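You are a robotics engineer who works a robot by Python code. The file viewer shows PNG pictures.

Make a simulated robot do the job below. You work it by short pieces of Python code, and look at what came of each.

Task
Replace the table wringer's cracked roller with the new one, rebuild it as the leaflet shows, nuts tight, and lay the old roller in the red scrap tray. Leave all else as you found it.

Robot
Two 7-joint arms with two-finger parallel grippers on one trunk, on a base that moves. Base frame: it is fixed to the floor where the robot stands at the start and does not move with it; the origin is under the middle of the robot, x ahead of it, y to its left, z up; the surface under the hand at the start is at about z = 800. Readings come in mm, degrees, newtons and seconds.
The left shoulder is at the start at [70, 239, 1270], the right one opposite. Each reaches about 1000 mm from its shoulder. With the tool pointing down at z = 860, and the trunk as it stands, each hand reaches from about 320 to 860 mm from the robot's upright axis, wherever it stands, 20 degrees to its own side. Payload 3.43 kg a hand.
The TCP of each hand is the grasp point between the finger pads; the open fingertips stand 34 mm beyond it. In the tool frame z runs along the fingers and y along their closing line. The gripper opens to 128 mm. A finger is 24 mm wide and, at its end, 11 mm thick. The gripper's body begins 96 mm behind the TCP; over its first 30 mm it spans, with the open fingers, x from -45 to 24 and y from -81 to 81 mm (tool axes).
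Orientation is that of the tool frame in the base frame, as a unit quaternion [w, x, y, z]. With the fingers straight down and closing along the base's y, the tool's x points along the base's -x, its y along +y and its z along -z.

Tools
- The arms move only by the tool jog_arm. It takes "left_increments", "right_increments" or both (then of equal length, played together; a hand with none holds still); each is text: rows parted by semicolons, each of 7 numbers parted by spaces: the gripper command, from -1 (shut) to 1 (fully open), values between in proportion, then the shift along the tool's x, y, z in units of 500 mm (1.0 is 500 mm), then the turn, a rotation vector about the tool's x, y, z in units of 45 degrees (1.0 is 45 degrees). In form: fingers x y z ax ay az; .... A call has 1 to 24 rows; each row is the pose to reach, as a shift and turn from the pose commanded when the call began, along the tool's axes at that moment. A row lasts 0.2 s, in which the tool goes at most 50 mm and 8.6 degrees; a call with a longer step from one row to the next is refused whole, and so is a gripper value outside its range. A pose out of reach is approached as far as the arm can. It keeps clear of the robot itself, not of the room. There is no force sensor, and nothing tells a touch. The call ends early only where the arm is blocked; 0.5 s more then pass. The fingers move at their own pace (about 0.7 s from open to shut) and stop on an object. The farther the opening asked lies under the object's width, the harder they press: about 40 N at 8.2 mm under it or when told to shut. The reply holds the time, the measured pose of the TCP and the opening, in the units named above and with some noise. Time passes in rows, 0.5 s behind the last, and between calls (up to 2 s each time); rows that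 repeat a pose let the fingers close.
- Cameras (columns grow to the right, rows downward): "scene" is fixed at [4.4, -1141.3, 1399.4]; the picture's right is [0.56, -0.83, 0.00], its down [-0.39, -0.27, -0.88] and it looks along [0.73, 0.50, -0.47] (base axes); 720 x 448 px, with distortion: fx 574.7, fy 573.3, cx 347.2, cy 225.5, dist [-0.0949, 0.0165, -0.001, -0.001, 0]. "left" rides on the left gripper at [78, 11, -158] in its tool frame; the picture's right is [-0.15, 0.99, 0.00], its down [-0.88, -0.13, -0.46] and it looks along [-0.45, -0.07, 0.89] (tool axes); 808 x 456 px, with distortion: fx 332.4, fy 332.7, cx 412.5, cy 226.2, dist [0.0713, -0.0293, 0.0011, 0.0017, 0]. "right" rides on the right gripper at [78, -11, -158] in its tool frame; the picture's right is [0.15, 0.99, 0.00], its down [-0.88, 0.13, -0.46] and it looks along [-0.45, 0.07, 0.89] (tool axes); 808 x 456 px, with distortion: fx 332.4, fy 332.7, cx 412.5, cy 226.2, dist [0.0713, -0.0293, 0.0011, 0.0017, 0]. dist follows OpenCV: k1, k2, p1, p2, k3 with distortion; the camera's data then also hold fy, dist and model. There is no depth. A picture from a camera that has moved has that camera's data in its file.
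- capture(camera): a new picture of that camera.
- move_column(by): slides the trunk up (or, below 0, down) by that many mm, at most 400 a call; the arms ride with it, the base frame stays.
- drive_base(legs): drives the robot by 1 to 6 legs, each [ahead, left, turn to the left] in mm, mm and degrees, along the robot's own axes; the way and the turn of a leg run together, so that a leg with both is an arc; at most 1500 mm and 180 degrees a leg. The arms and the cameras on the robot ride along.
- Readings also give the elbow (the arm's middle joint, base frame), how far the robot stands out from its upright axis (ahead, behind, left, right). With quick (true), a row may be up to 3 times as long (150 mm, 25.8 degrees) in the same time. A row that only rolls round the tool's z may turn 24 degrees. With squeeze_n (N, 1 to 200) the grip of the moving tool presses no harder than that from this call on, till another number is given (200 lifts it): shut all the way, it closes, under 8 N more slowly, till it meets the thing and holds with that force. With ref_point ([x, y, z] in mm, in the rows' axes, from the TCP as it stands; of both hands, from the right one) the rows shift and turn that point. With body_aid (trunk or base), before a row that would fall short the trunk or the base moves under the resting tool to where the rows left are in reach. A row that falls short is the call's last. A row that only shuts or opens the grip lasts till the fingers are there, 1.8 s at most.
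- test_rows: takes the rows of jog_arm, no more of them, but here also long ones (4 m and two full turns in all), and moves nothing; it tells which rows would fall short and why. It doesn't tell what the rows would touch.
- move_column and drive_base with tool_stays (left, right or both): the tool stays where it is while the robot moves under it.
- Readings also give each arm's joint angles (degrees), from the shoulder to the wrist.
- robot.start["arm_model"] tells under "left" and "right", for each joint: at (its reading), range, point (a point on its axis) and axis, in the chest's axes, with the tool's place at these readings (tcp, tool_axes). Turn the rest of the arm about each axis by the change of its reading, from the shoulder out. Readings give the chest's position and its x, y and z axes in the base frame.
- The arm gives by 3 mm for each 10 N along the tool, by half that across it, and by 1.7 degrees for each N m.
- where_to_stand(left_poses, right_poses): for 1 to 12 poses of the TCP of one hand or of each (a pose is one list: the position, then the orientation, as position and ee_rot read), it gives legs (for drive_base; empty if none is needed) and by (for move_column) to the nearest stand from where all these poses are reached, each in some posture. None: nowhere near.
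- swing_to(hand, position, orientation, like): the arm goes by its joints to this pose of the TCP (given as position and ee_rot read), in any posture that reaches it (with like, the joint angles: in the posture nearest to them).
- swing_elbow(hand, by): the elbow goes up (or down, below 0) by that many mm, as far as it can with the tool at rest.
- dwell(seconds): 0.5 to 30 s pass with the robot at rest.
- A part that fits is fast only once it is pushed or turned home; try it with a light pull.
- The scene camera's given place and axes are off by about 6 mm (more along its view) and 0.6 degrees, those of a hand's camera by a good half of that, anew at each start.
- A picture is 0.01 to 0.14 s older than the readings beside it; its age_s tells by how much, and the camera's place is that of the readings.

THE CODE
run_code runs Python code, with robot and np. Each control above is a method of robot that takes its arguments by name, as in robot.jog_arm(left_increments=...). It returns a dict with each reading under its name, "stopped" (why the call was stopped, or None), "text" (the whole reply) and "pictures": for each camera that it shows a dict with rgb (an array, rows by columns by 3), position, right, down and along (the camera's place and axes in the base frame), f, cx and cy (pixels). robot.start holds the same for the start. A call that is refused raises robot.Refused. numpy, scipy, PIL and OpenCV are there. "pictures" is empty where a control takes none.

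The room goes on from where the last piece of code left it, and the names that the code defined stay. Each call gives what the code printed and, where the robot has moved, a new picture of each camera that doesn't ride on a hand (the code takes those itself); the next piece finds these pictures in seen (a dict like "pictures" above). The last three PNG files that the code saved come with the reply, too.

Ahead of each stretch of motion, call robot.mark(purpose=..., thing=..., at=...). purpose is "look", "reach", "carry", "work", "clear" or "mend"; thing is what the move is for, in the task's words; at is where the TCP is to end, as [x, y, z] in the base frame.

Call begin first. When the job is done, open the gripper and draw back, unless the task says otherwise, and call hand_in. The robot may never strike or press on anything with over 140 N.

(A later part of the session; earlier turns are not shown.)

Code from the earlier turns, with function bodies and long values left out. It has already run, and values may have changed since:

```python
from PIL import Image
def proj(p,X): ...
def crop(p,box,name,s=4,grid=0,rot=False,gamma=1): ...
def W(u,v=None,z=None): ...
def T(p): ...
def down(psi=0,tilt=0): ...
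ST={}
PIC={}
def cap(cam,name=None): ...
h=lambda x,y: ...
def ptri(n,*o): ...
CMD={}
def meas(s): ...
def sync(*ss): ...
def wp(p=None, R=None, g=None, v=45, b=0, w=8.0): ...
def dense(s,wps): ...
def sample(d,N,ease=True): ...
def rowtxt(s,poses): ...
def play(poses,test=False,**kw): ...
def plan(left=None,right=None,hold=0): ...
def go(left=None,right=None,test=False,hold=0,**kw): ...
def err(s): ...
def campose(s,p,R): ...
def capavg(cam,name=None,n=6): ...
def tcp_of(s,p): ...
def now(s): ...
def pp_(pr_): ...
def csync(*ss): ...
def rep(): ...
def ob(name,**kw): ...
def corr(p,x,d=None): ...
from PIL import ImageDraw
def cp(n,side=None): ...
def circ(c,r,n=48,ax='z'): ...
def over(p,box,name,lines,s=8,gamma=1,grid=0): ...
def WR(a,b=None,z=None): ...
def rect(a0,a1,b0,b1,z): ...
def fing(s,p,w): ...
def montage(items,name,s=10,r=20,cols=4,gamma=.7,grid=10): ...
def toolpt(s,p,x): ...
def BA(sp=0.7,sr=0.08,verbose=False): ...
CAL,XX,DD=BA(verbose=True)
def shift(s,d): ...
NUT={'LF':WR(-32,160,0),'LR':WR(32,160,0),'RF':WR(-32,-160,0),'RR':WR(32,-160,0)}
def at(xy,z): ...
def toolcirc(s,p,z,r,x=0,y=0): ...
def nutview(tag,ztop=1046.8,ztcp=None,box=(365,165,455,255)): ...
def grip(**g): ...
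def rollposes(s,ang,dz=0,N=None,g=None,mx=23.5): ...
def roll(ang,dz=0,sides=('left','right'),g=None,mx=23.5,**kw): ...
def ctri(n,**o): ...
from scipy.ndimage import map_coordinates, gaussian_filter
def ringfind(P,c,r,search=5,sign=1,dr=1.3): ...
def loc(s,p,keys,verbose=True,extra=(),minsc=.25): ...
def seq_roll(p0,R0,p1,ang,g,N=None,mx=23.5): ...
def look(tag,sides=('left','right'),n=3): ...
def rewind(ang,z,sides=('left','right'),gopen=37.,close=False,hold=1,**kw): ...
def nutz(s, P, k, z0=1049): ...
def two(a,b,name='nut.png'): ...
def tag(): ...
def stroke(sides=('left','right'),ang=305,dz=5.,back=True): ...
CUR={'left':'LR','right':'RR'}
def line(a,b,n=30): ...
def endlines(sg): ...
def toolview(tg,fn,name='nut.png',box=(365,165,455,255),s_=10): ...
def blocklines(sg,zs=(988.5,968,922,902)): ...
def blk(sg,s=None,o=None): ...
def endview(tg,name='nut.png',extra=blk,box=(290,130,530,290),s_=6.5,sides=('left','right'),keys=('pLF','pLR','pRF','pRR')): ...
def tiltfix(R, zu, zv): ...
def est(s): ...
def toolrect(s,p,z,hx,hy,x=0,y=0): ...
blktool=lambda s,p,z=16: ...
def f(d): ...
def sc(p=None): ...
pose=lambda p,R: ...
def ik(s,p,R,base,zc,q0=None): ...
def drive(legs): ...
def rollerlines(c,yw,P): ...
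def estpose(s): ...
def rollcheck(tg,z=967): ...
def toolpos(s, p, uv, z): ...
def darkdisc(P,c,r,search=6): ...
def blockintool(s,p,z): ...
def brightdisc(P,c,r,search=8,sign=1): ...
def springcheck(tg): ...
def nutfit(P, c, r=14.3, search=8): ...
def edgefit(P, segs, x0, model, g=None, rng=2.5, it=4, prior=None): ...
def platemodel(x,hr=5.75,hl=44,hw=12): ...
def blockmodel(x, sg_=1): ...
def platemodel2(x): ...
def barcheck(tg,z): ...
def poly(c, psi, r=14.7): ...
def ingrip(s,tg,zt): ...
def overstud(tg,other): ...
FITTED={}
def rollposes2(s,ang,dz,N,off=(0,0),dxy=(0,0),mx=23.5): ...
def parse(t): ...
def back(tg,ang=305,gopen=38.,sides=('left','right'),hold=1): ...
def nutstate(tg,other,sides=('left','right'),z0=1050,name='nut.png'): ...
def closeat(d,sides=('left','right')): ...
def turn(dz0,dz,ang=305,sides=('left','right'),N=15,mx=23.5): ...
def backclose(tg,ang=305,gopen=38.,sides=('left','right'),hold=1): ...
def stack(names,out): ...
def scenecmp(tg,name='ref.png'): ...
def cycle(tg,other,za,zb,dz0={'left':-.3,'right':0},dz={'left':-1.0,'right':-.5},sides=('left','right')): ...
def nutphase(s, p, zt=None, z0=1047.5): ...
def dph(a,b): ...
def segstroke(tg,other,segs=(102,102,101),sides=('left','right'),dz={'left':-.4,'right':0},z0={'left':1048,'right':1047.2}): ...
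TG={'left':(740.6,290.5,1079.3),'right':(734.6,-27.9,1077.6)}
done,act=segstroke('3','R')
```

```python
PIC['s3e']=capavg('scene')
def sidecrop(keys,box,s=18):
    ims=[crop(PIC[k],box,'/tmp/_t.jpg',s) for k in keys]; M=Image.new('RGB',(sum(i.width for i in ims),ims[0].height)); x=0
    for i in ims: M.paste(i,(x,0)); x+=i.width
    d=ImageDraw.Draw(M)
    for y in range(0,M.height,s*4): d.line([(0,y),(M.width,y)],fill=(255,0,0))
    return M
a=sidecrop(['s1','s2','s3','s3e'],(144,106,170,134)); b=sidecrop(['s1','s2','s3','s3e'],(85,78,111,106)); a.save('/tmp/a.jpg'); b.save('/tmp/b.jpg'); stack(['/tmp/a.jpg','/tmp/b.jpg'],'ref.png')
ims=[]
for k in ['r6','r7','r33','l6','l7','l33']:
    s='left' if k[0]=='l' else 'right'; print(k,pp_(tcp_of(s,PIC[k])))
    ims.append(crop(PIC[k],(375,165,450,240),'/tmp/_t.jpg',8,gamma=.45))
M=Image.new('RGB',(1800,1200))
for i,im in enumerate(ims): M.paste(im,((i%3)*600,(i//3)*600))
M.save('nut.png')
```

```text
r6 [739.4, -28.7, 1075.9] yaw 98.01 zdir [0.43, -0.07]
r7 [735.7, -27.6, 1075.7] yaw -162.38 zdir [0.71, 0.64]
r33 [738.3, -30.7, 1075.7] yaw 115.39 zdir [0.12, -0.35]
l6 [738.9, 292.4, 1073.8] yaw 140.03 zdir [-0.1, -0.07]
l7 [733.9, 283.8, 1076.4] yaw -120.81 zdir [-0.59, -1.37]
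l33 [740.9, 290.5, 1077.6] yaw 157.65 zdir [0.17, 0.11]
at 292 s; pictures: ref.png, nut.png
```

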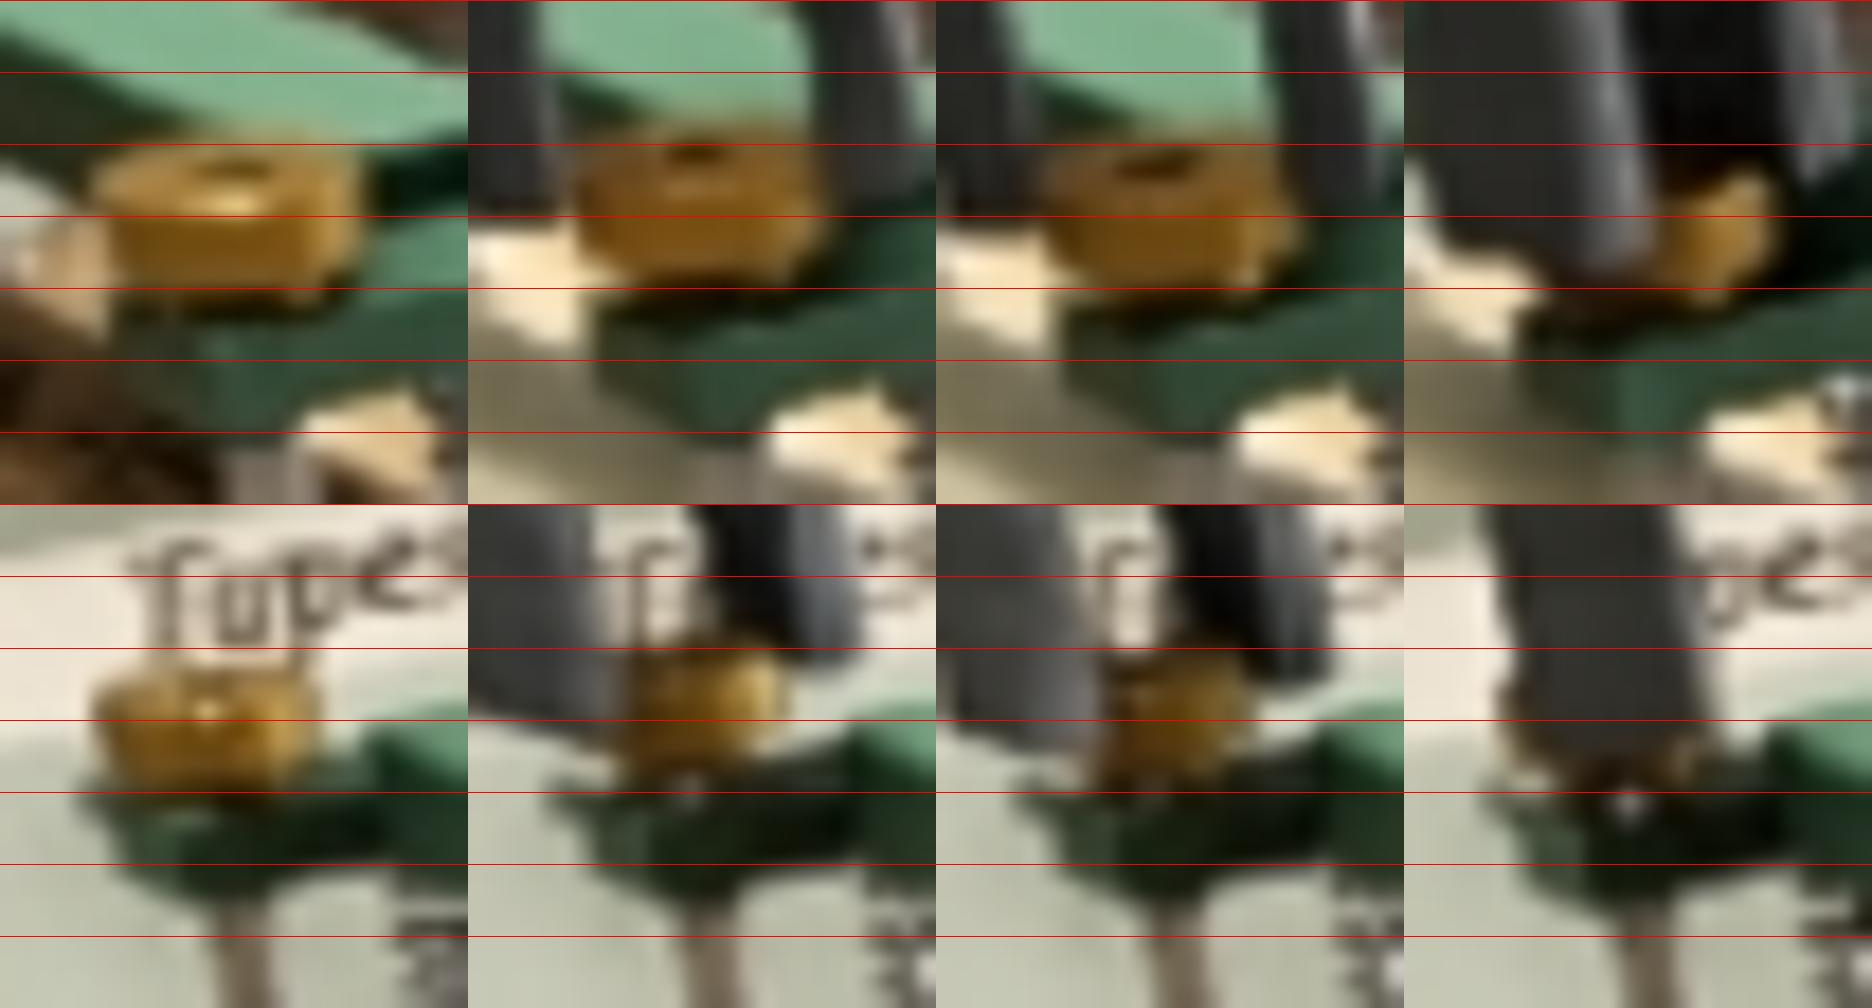

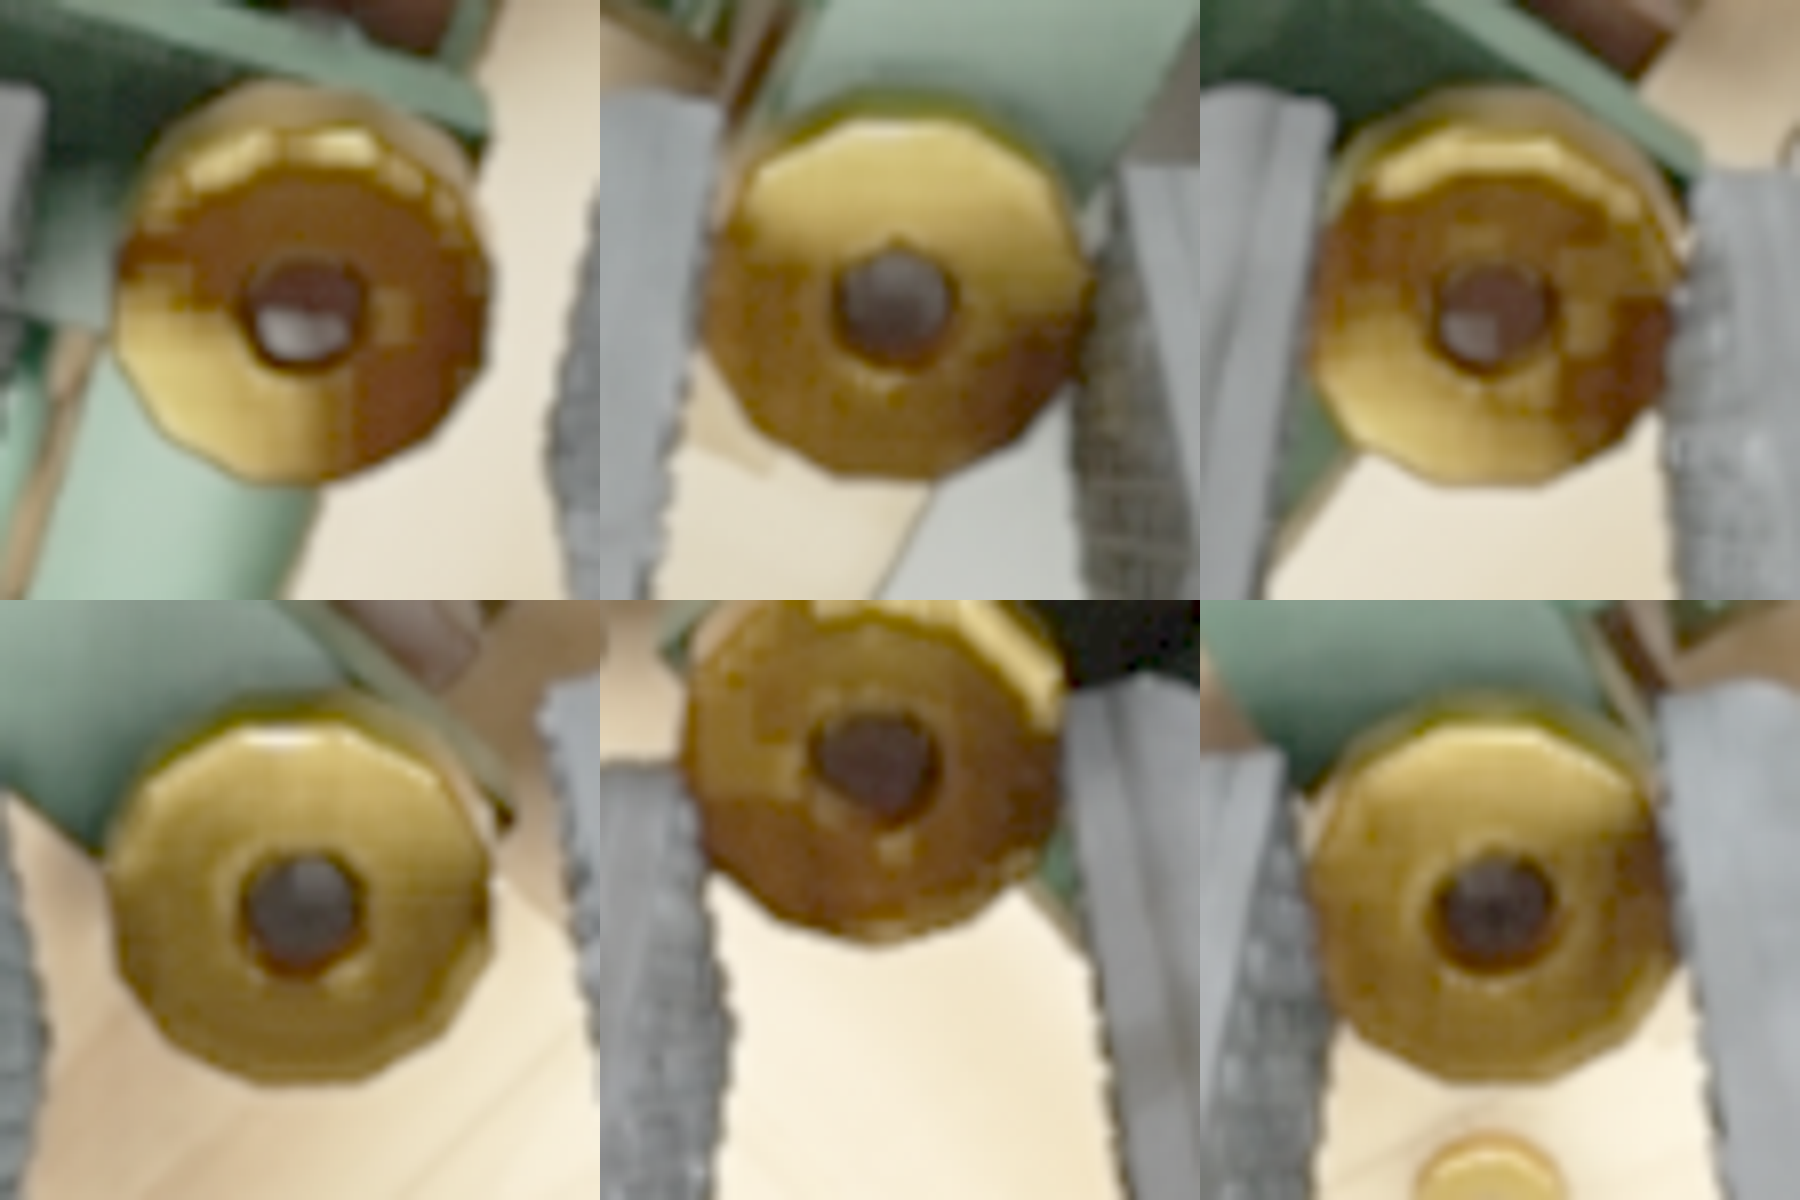

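```python
def segstroke(tg,other,segs=(105,105,95),sides=('left','right'),dz={'left':0,'right':0},z0={'left':1047.2,'right':1046.8},start=True,thr=6):
    act=list(sides); ph={}; w={}; done={s:0 for s in sides}; rows=[]
    nutstate(tg+'0',other,sides,z0=1047,name='/tmp/s0.jpg'); rows.append('/tmp/s0.jpg')
    for s in sides: ph[s]=nutphase(s,PIC[s[0]+tg+'0'],z0=z0[s]); w[s]=ST[s+'_grip_width']; print('   ',s,np.round(ph[s],2))
    for i,a in enumerate(segs):
        if not act: break
        N=int(np.ceil(a/23.5+.5))
        play({s:rollposes2(s,-a,dz[s]*a/305,N) for s in act})
        o=nutstate(tg+str(i+1),other,sides,z0=1047,name='/tmp/s%d.jpg'%(i+1)); rows.append('/tmp/s%d.jpg'%(i+1))
        for s in list(act):
            done[s]+=a; q=nutphase(s,PIC[s[0]+tg+str(i+1)],z0=z0[s]); dw=ST[s+'_grip_width']-w[s]; off=np.linalg.norm(T(o[s][0])[:2]-NUT[CUR[s]][:2]); dp=dph(q[0],ph[s][0])
            print('   ',s,np.round(q,2),'dphase %.1f dw %.1f off %.1f'%(dp,dw,off))
            if abs(dw)>.35 or off>3.2 or abs(dp)>thr: act.remove(s)
    stack(rows,'/tmp/all.jpg'); im=Image.open('/tmp/all.jpg'); im.resize((im.width*3//5,im.height*3//5),Image.LANCZOS).save('nut.png')
    return done,act
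TG={'left':(740.6,290.8,1079.1),'right':(734.6,-27.7,1077.5)}
backclose(TG,hold=2); PIC['s4']=capavg('scene')
a=sidecrop(['s1','s2','s3','s4'],(144,106,170,134)); b=sidecrop(['s1','s2','s3','s4'],(85,78,111,106)); a.save('/tmp/a.jpg'); b.save('/tmp/b.jpg'); stack(['/tmp/a.jpg','/tmp/b.jpg'],'ref.png')
done,act=segstroke('4','R'); print(done,act)
```

```text
left cmd [ 740.6  290.8 1079.1] loc [739.7, 291.3, 1077.9] yaw 103.01 zdir [0.02, 0.21] read [ 740.6  292.1 1076.8] w 27.9 q7 160.4 t 296.5
right cmd [ 734.6  -27.7 1077.5] loc [736.1, -28.8, 1077.9] yaw 60.67 zdir [-0.22, -0.12] read [ 737.7  -27.8 1076.4] w 27.6 q7 -158.3 t 296.5
    left [17.8  0.7  0.2  1.6]
    right [3.  3.7 1.3 1.8]
left cmd [ 740.6  290.8 1079.1] loc [740.2, 291.5, 1077.7] yaw -2.10 zdir [0.07, -0.0] read [ 741.   291.8 1076.3] w 27.9 q7 56.4 t 298.1
right cmd [ 734.6  -27.7 1077.5] loc [736.4, -28.5, 1076.1] yaw -44.01 zdir [-0.15, -0.03] read [ 737.6  -27.9 1075.9] w 27.6 q7 -54.1 t 298.1
    left [25.5 23.4  2.   2.3] dphase 7.8 dw 0.0 off 0.6
    right [29.2 15.2  1.7  2.1] dphase -3.8 dw 0.0 off 0.4
left cmd [ 740.6  290.8 1079.1] loc [740.1, 291.5, 1077.6] yaw -2.13 zdir [0.02, 0.02] read [ 741.   291.8 1076.3] w 27.9 q7 56.4 t 299.7
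right cmd [ 734.6  -27.7 1077.5] loc [736.4, -28.4, 1077.3] yaw -148.87 zdir [0.16, -0.03] read [ 737.3  -28.2 1075.9] w 27.4 q7 49.6 t 299.7
    right [29.5  0.6  0.4  1.5] dphase -3.5 dw -0.2 off 0.5
left cmd [ 740.6  290.8 1079.1] loc [740.2, 291.5, 1077.7] yaw -2.11 zdir [0.08, -0.0] read [ 741.   291.8 1076.3] w 27.8 q7 56.4 t 301.3
right cmd [ 734.6  -27.7 1077.5] loc [736.3, -28.9, 1078.0] yaw 116.35 zdir [0.04, -0.16] read [ 737.   -28.6 1078.2] w 28.2 q7 142.6 t 301.3
    right [20.5 16.8  0.9  1.6] dphase -12.5 dw 0.6 off 0.0
{'left': 105, 'right': 305} []
at 301 s; pictures: scene, ref.png
```

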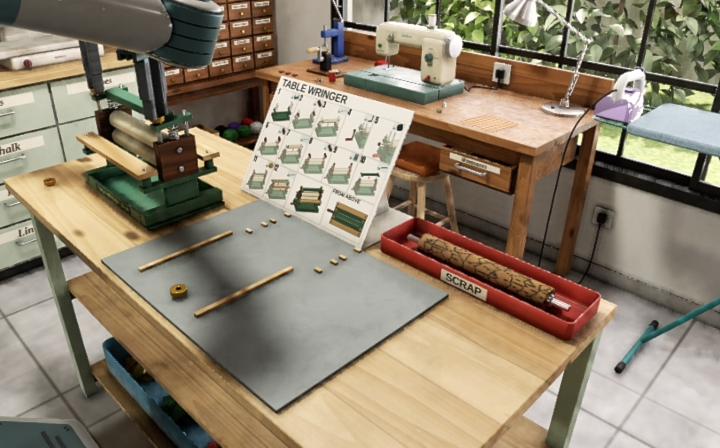

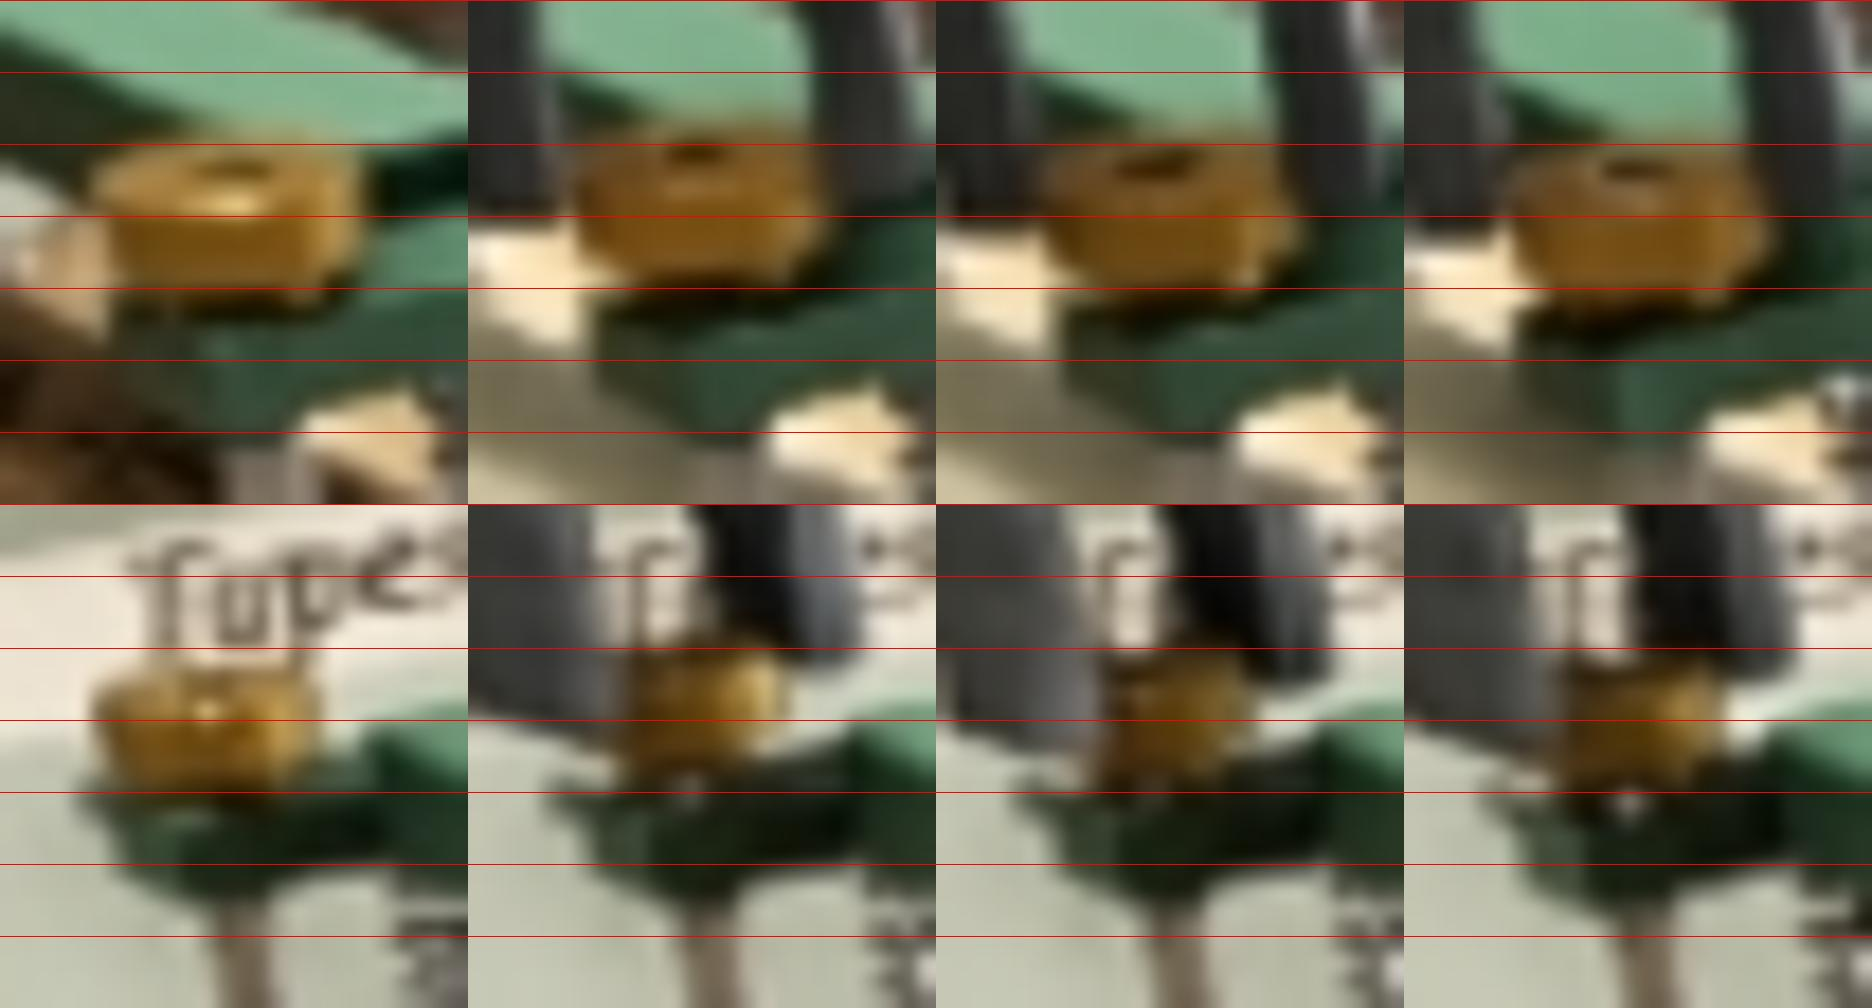

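```python
im=Image.open('/tmp/all.jpg'); M=Image.new('RGB',(855*4,855*2))
for i in range(4):
    for j in range(2): M.paste(im.crop((855*j,855*i,855*(j+1),855*(i+1))),(855*i,855*j))
M.resize((1900,950),Image.LANCZOS).save('nut.png')
```

```text
at 301 s; pictures: nut.png
```

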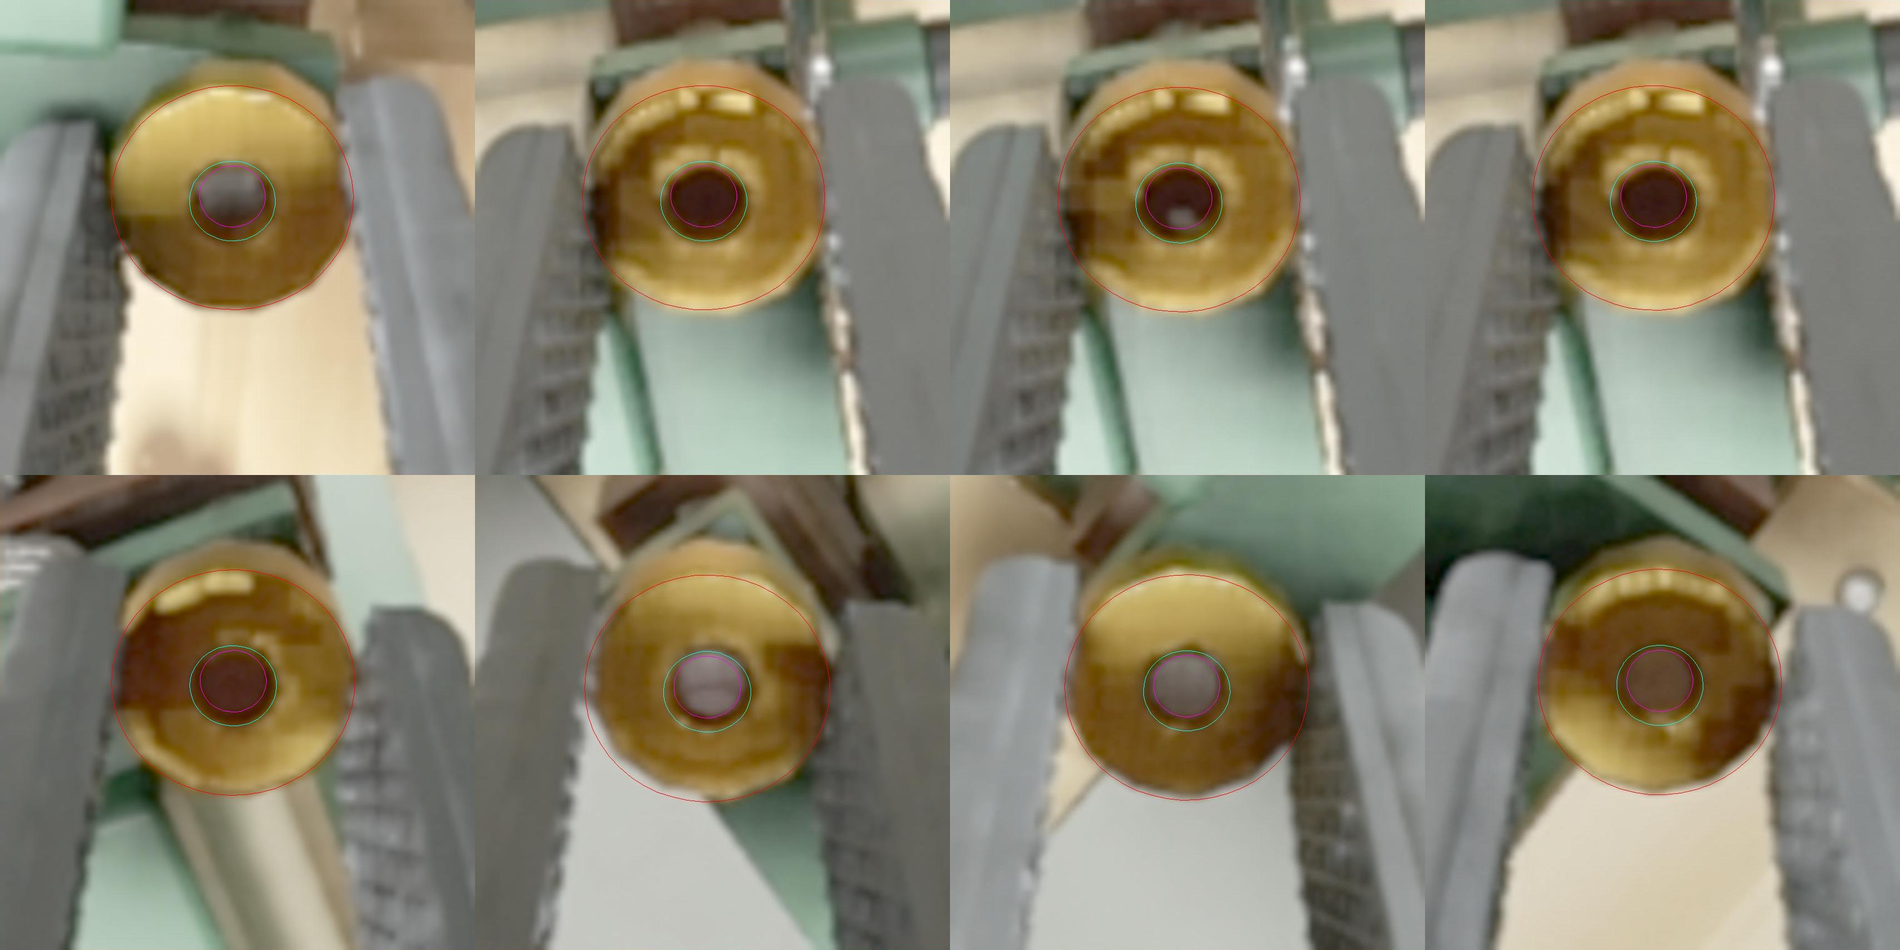

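```python
def seg(s,a,tg,other,z0=1046.9,extra=None):
    N=int(np.ceil(a/23.5+.5)); P={s:rollposes2(s,-a,0,N)}
    if extra: P.update({k:[(CMD[k][0],CMD[k][1],g)]*N for k,g in extra.items()})
    w0=ST[s+'_grip_width']; play(P); o=nutstate(tg,other,z0=z0,name='/tmp/'+tg+'.jpg')
    for k in('left','right'): print('   ',k,np.round(nutphase(k,PIC[k[0]+tg],z0=z0),2))
    return ST[s+'_grip_width']-w0
dw=seg('left',200,'5a','R',extra={'right':38.}); print(dw); stack(['/tmp/5a.jpg'],'nut.png')
```

```text
left cmd [ 740.6  290.8 1079.1] loc [741.1, 291.2, 1075.7] yaw 157.90 zdir [-0.26, 0.23] read [ 741.   291.4 1076.4] w 26.9 q7 -143.0 t 303.9
right cmd [ 734.6  -27.7 1077.5] loc [735.7, -28.2, 1078.0] yaw 115.83 zdir [-0.03, -0.25] read [ 736.1  -27.5 1077. ] w 38.6 q7 142.9 t 303.9
    left [ 8.5 16.4  0.2  1.5]
    right [20.2 16.1  0.5  1.1]
-0.9000000000000021
at 304 s; pictures: scene, nut.png
```

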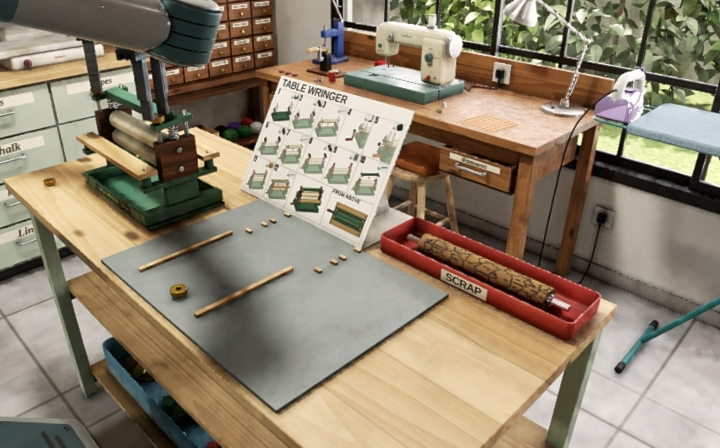

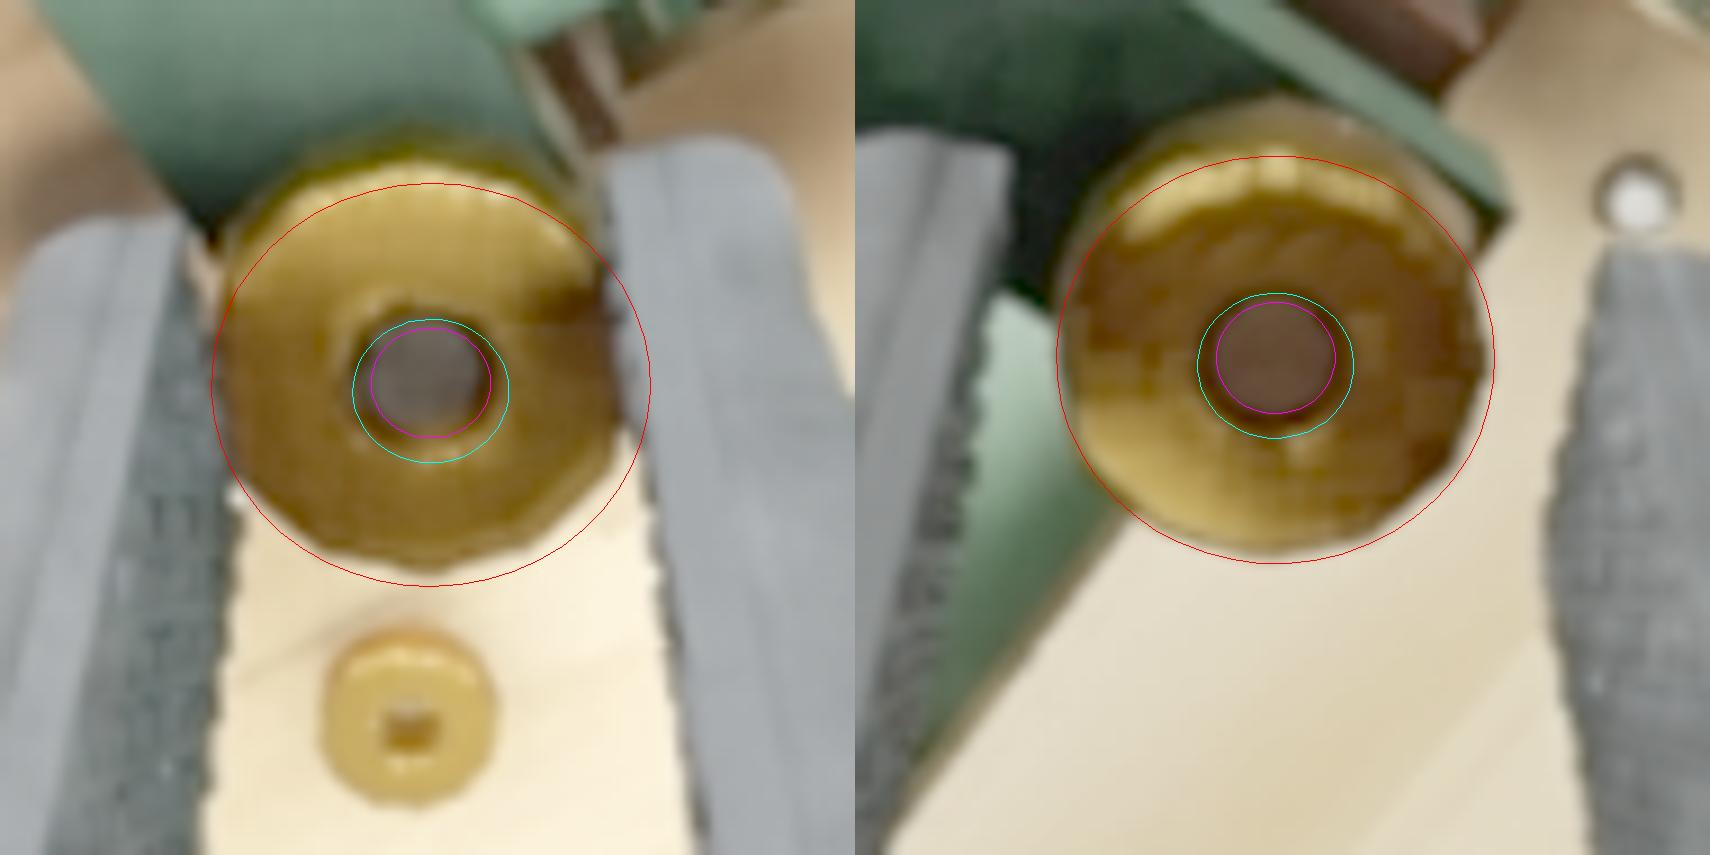

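```python
print(np.round(nutphase('left',PIC['lD'],z0=814.5),2),np.round(nutphase('right',PIC['rD'],z0=822),2))
FITTED.update(LF=True,RF=True)
robot.mark(purpose='clear',thing='front nuts',at=W(*at(NUT['LF'],1100)).tolist())
grip(left=38)
nutstate('5b','R',z0=1046.8); print(np.round(nutphase('left',PIC['l5b'],z0=1046.8),2))
ph=nutphase('left',PIC['lD'],z0=814.5)[1]; psl=-60+dph(ph,0); print(psl)
shift('left',(0,0.3,-1.8)); shift('right',(1.3,-0.6,0))
NLR=np.array([601.0,376.0]); NRR=np.array([590.4,-315.5])
robot.mark(purpose='reach',thing='rear nuts',at=W(*at(NLR,840)).tolist())
pl=T(CMD['left'][0]); pr=T(CMD['right'][0])
L=[wp(at(pl,1104),down(-196),v=25,b=12),wp(at(NLR,1090),down(-128),g=42,b=60),wp(at(NLR,900),down(psl-4),v=45),wp(at(NLR,861),down(psl),v=35)]
R_=[wp(at(pr,1104),down(-238),v=25,b=12),wp(at(NRR,1085),down(-160),g=42,b=110),wp(at(NRR,905),down(-103),v=45),wp(at(NRR,868),down(-99),v=35)]
r=go(left=L,right=R_,test=True)
```

```text
[24.  24.2  0.9  1.6] [19.2 19.4  1.9  2.2]
left cmd [ 740.6  290.8 1079.1] loc [741.9, 290.6, 1076.4] yaw 157.95 zdir [0.11, -0.27] read [ 742.5  290.1 1076.7] w 38.1 q7 -143.2 t 305.2
right cmd [ 734.6  -27.7 1077.5] loc [735.8, -28.2, 1077.9] yaw 115.83 zdir [0.01, -0.23] read [ 736.4  -27.6 1076.9] w 38.6 q7 143.0 t 305.2
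[ 9.8 17.7  0.6  1.3]
-65.77428552755462
20 rows: every row is in reach
at 305 s; pictures: scene, nut.png
```

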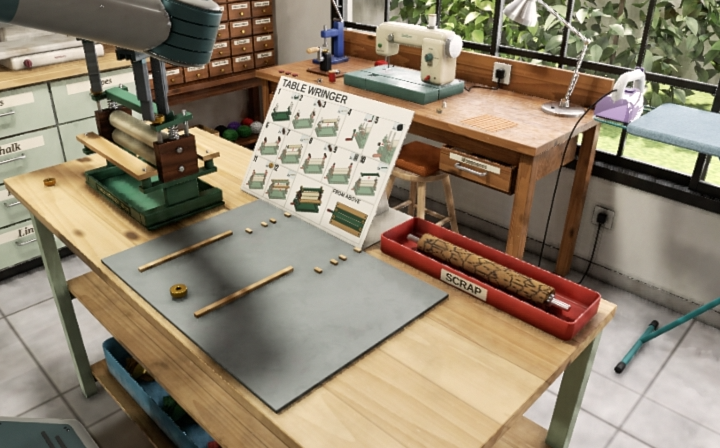

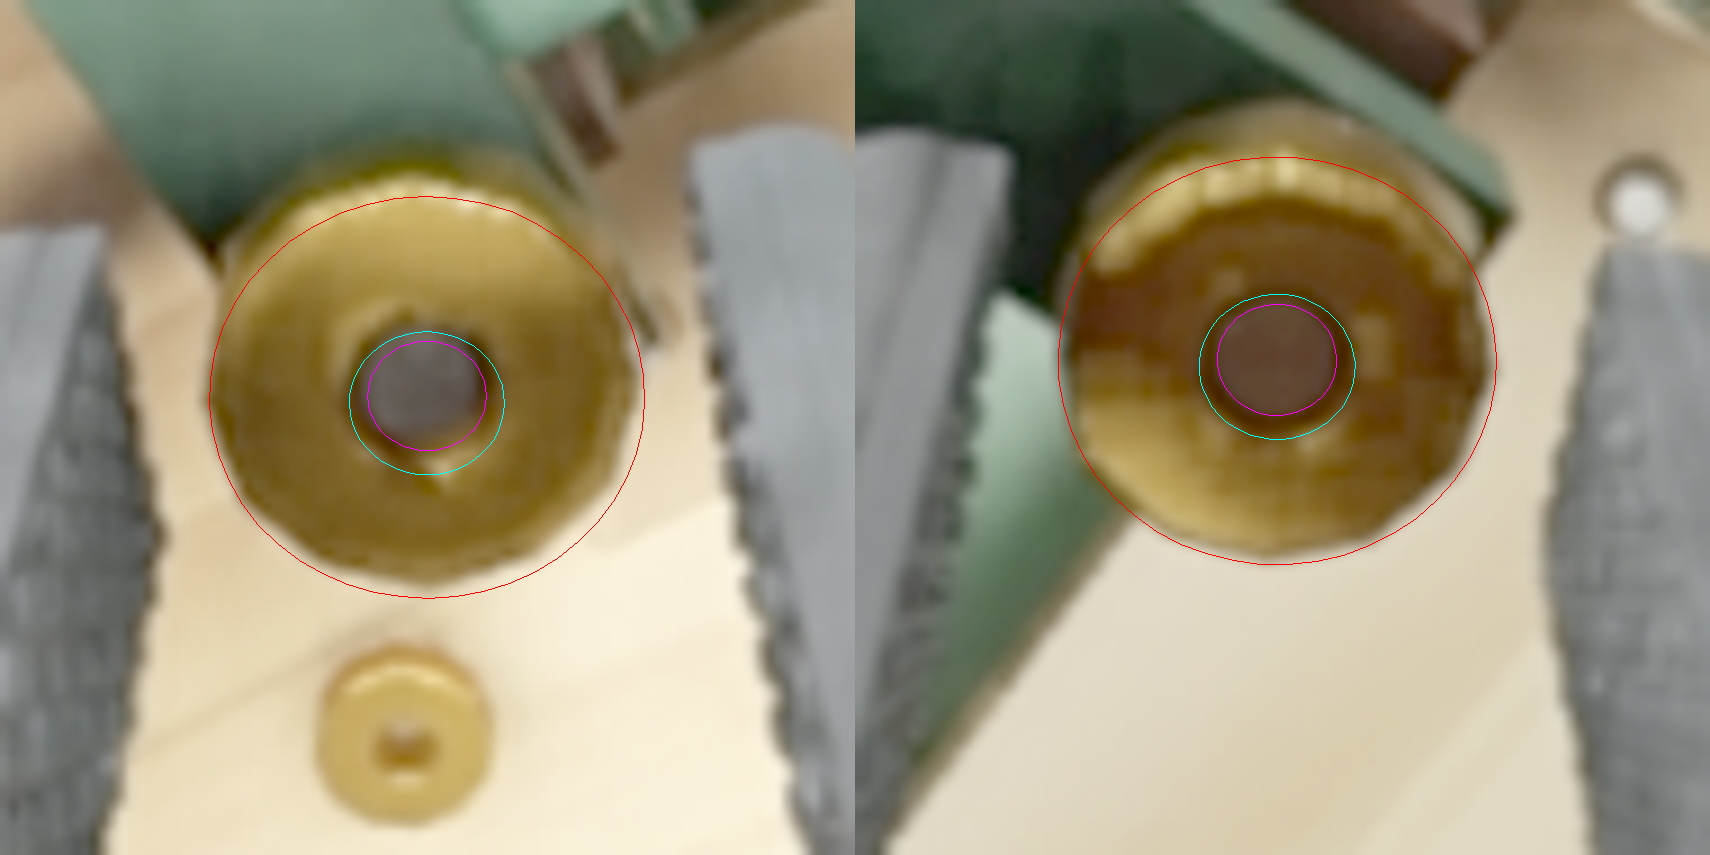

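```python
go(left=L,right=R_,hold=1); rep()
ims=[];OFF={}
for s,z in(('left',814.5),('right',822)):
    p=capavg(s,s[0]+'6a',4); t=T(estpose(s)[0]); zt=t[2]-z; P=corr(p,CAL[s[0]]); tt,R=tcp_of(s,p)
    uv,s_=darkdisc(P,T(tt+R[:,2]*zt),4.9,9); OFF[s]=toolpos(s,p,uv,zt); print(s,t,uv,s_,OFF[s],T(R@np.r_[OFF[s][:2],0]))
    ims.append(over(P,(355,130,475,250),'/tmp/_t.jpg',[toolcirc(s,p,zt,14.6),toolcirc(s,p,zt,5),toolcirc(s,p,zt,14.6,*OFF[s][:2])],7,gamma=.6))
two(*ims)
PIC['s6']=capavg('scene')
a=sidecrop(['s1','s6','s1','s6'],(144,106,170,134)); b=sidecrop(['s1','s6','s1','s6'],(85,78,111,106)); a.save('/tmp/a.jpg'); b.save('/tmp/b.jpg'); stack(['/tmp/a.jpg','/tmp/b.jpg'],'ref.png')
```

```text
left cmd [601.0, 376.0, 861.0] yaw -65.77 zdir [0.0, 0.0] | cam [602.4, 373.5, 862.4] yaw -65.85 zdir [-0.43, 0.06] | read [601.9 375.  861.8] w 41.0 q [51.7, 61.9, -93.4, 112.3, 56.6, -64.3, -7.2]
right cmd [590.4, -315.5, 868.0] yaw -99.00 zdir [0.0, 0.0] | cam [587.6, -315.6, 865.9] yaw -99.25 zdir [-0.14, 0.02] | read [ 588.6 -315.8  866.1] w 41.4 q [53.6, 59.3, -97.1, 116.8, -126.6, 66.1, -13.9]
t 310.6
left [601.6 374.2 862.7] [412.  190.3] 0.9469942830378233 [-0.4  0.5 48.2] [ 0.6 -0.1 -0. ]
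right [ 587.9 -315.7  866.2] [415.3 192.8] 0.7489652983915207 [ 0.8  2.3 44.2] [ 2.4  0.4 -0. ]
at 311 s; pictures: scene, nut.png, ref.png
```

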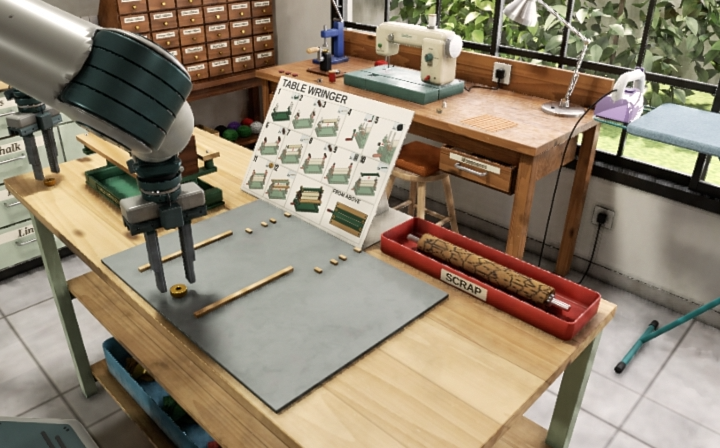

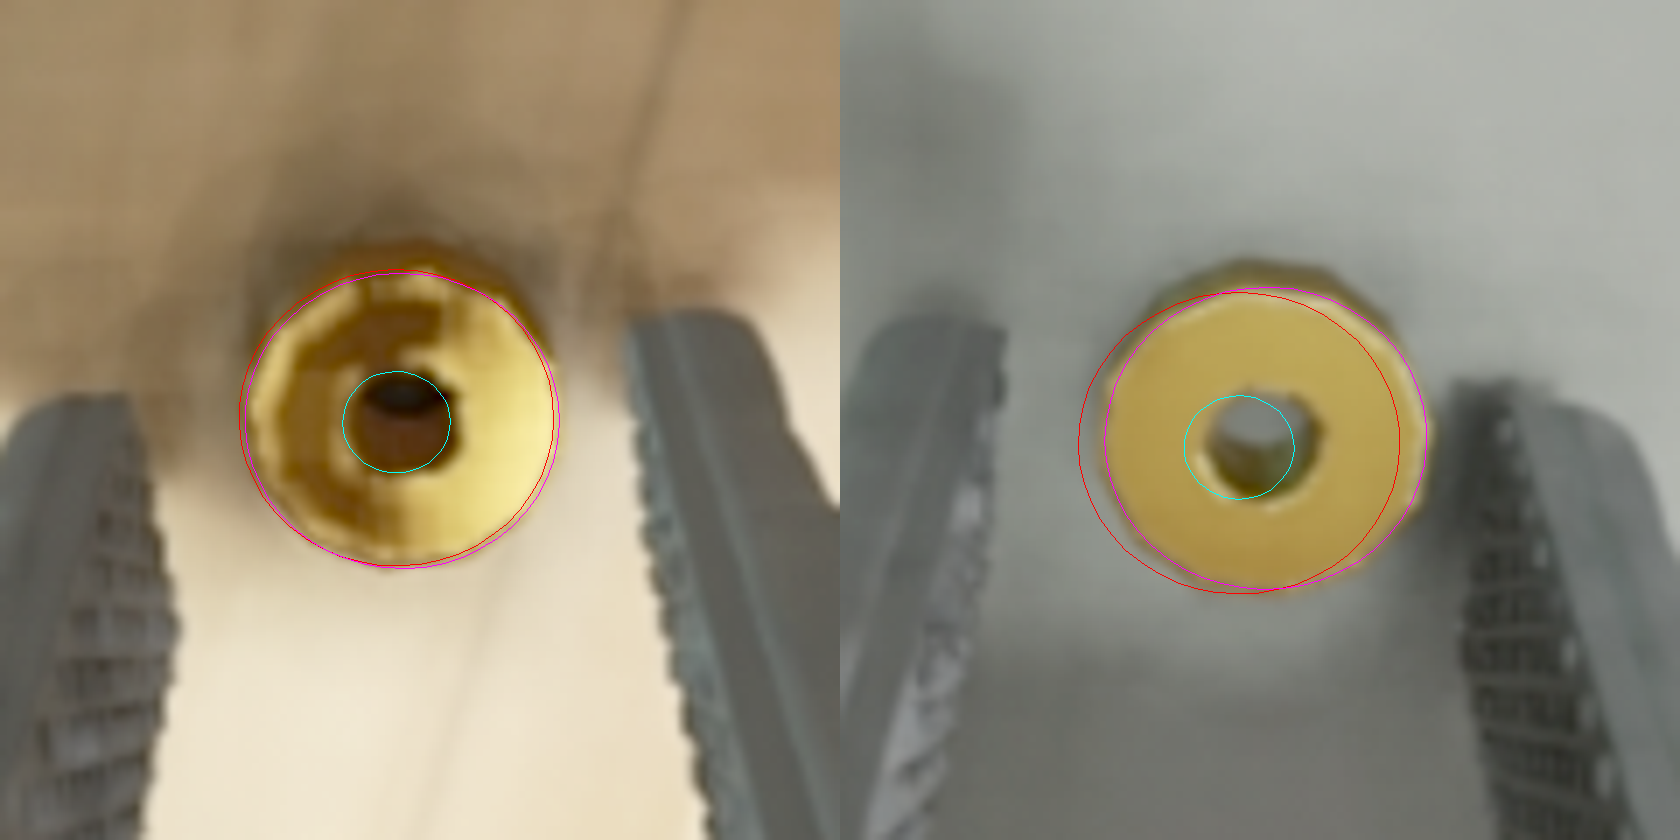

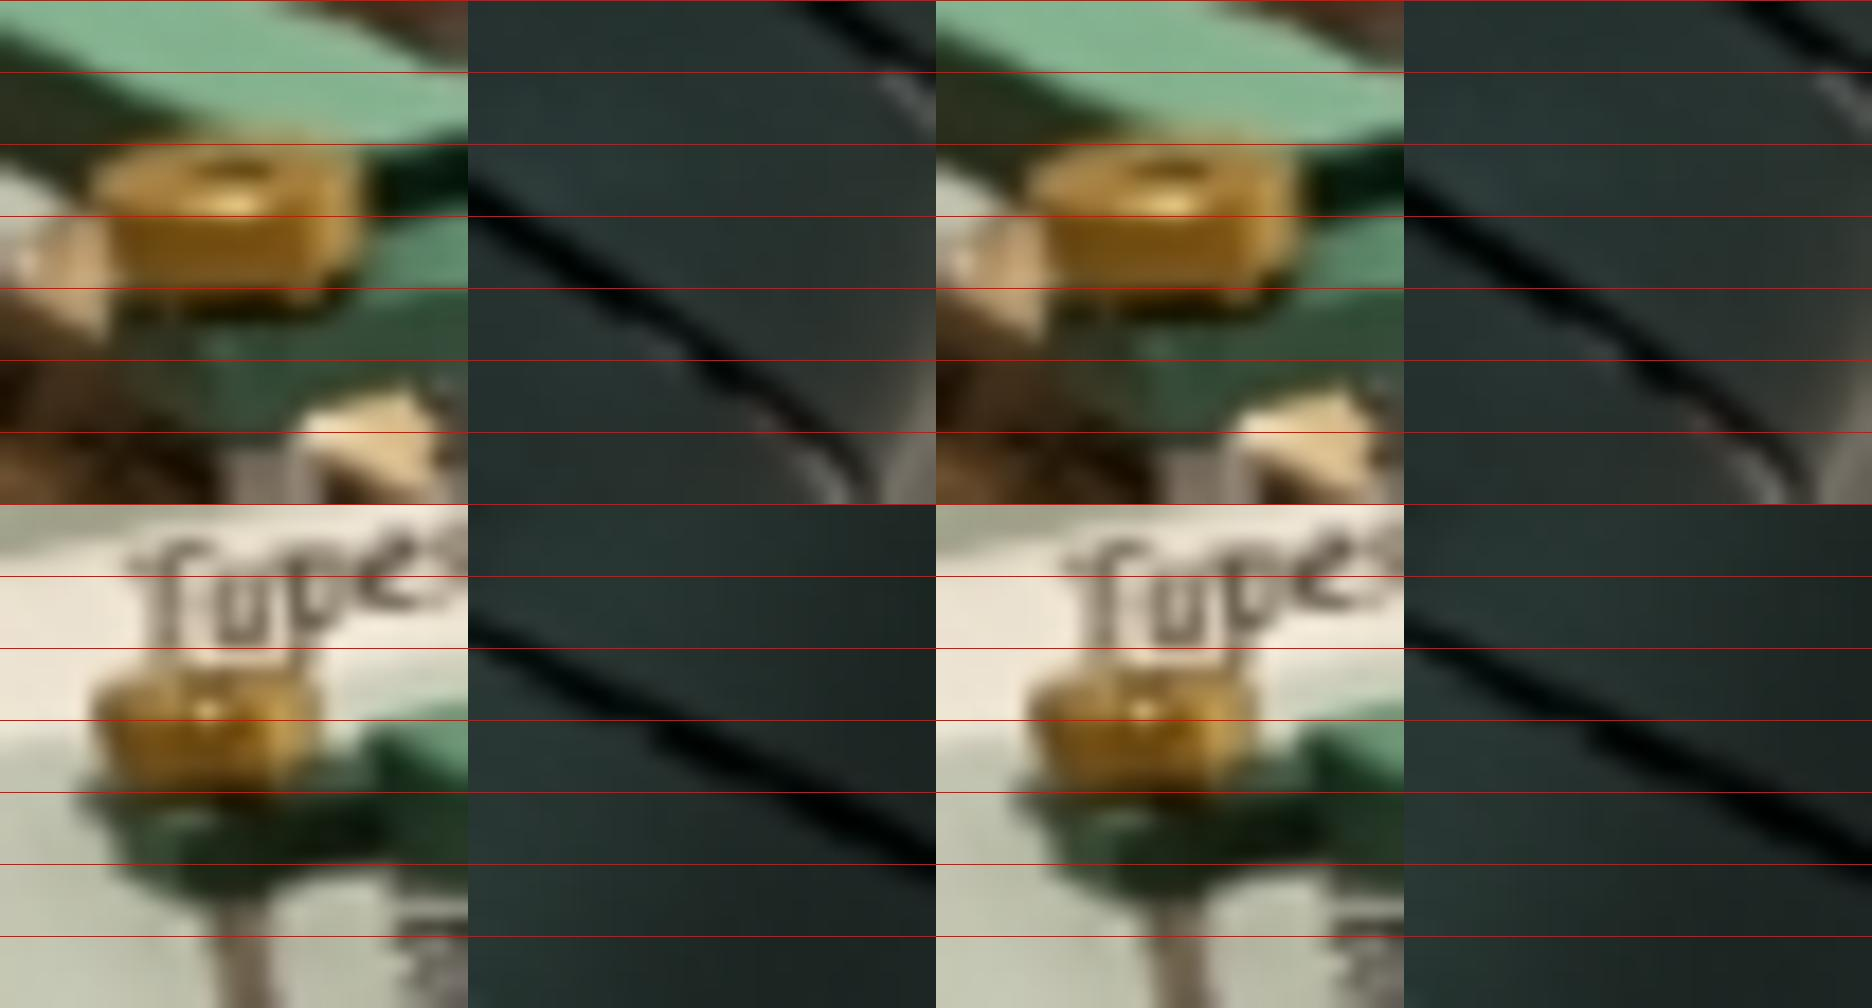

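```python
shift('left',(-.6,.1,1.6)); shift('right',(-2.3,-.2,-1.8))
go(left=[wp(at(NLR,841.2),g=37,v=12)],right=[wp(at(NRR,848.5),g=37,v=12)])
a,xl=ingrip('left','6b',26.7); b,xr=ingrip('right','6b',26.5); two(a,b,name='ref.png'); rep()
d={s:T(CMD[s][1]@np.array([x[0],x[1],0])) for s,x in(('left',xl),('right',xr))}; print(d)
if max(np.abs(xl[:2]).max(),np.abs(xr[:2]).max())<3:
    if max(abs(xl[0]),abs(xr[0]))>.8: closeat(d)
    else: grip(left=0,right=0)
    a,xl=ingrip('left','6c',26.7); b,xr=ingrip('right','6c',26.5); two(a,b); rep()
```

```text
left hole [412.4 205.7] 0.84 [-1.9  0.6 26.7]
right hole [409.5 203.4] 0.76 [ 0.5 -1.2 26.5]
left cmd [601.0, 376.0, 841.2] yaw -65.77 zdir [0.0, 0.0] | cam [600.9, 375.7, 840.3] yaw -65.83 zdir [-0.45, 0.07] | read [601.2 375.6 839.3] w 36.8 q [50.7, 60.5, -95.0, 109.3, 55.6, -61.7, -7.4]
right cmd [590.4, -315.5, 848.5] yaw -99.00 zdir [0.0, 0.0] | cam [591.7, -316.3, 848.8] yaw -99.28 zdir [0.0, 0.09] | read [ 591.7 -315.5  849.6] w 37.3 q [52.4, 58.0, -97.3, 114.1, -127.3, 64.6, -14.6]
t 311.7
{'left': array([ 1.3, -1.5,  0. ]), 'right': array([-1.1,  0.7,  0. ])}
left hole [410.9 204.6] 0.79 [-1.  -0.2 26.7]
right hole [412.  204.3] 0.75 [ 0.2  0.3 26.5]
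left cmd [602.3, 374.5, 841.2] yaw -65.77 zdir [0.0, 0.0] | cam [601.5, 373.8, 839.9] yaw -65.89 zdir [-0.19, -0.27] | read [603.6 375.4 838.4] w 28.6 q [50.6, 60.5, -94.8, 109.3, 55.5, -61.3, -7.4]
right cmd [589.3, -314.8, 848.5] yaw -99.00 zdir [0.0, 0.0] | cam [589.4, -313.5, 849.3] yaw -99.18 zdir [-0.19, 0.12] | read [ 589.7 -315.9  849.2] w 28.8 q [52.3, 58.0, -97.3, 114.2, -127.4, 64.7, -14.4]
t 312.4
at 312 s; pictures: scene, ref.png, nut.png
```

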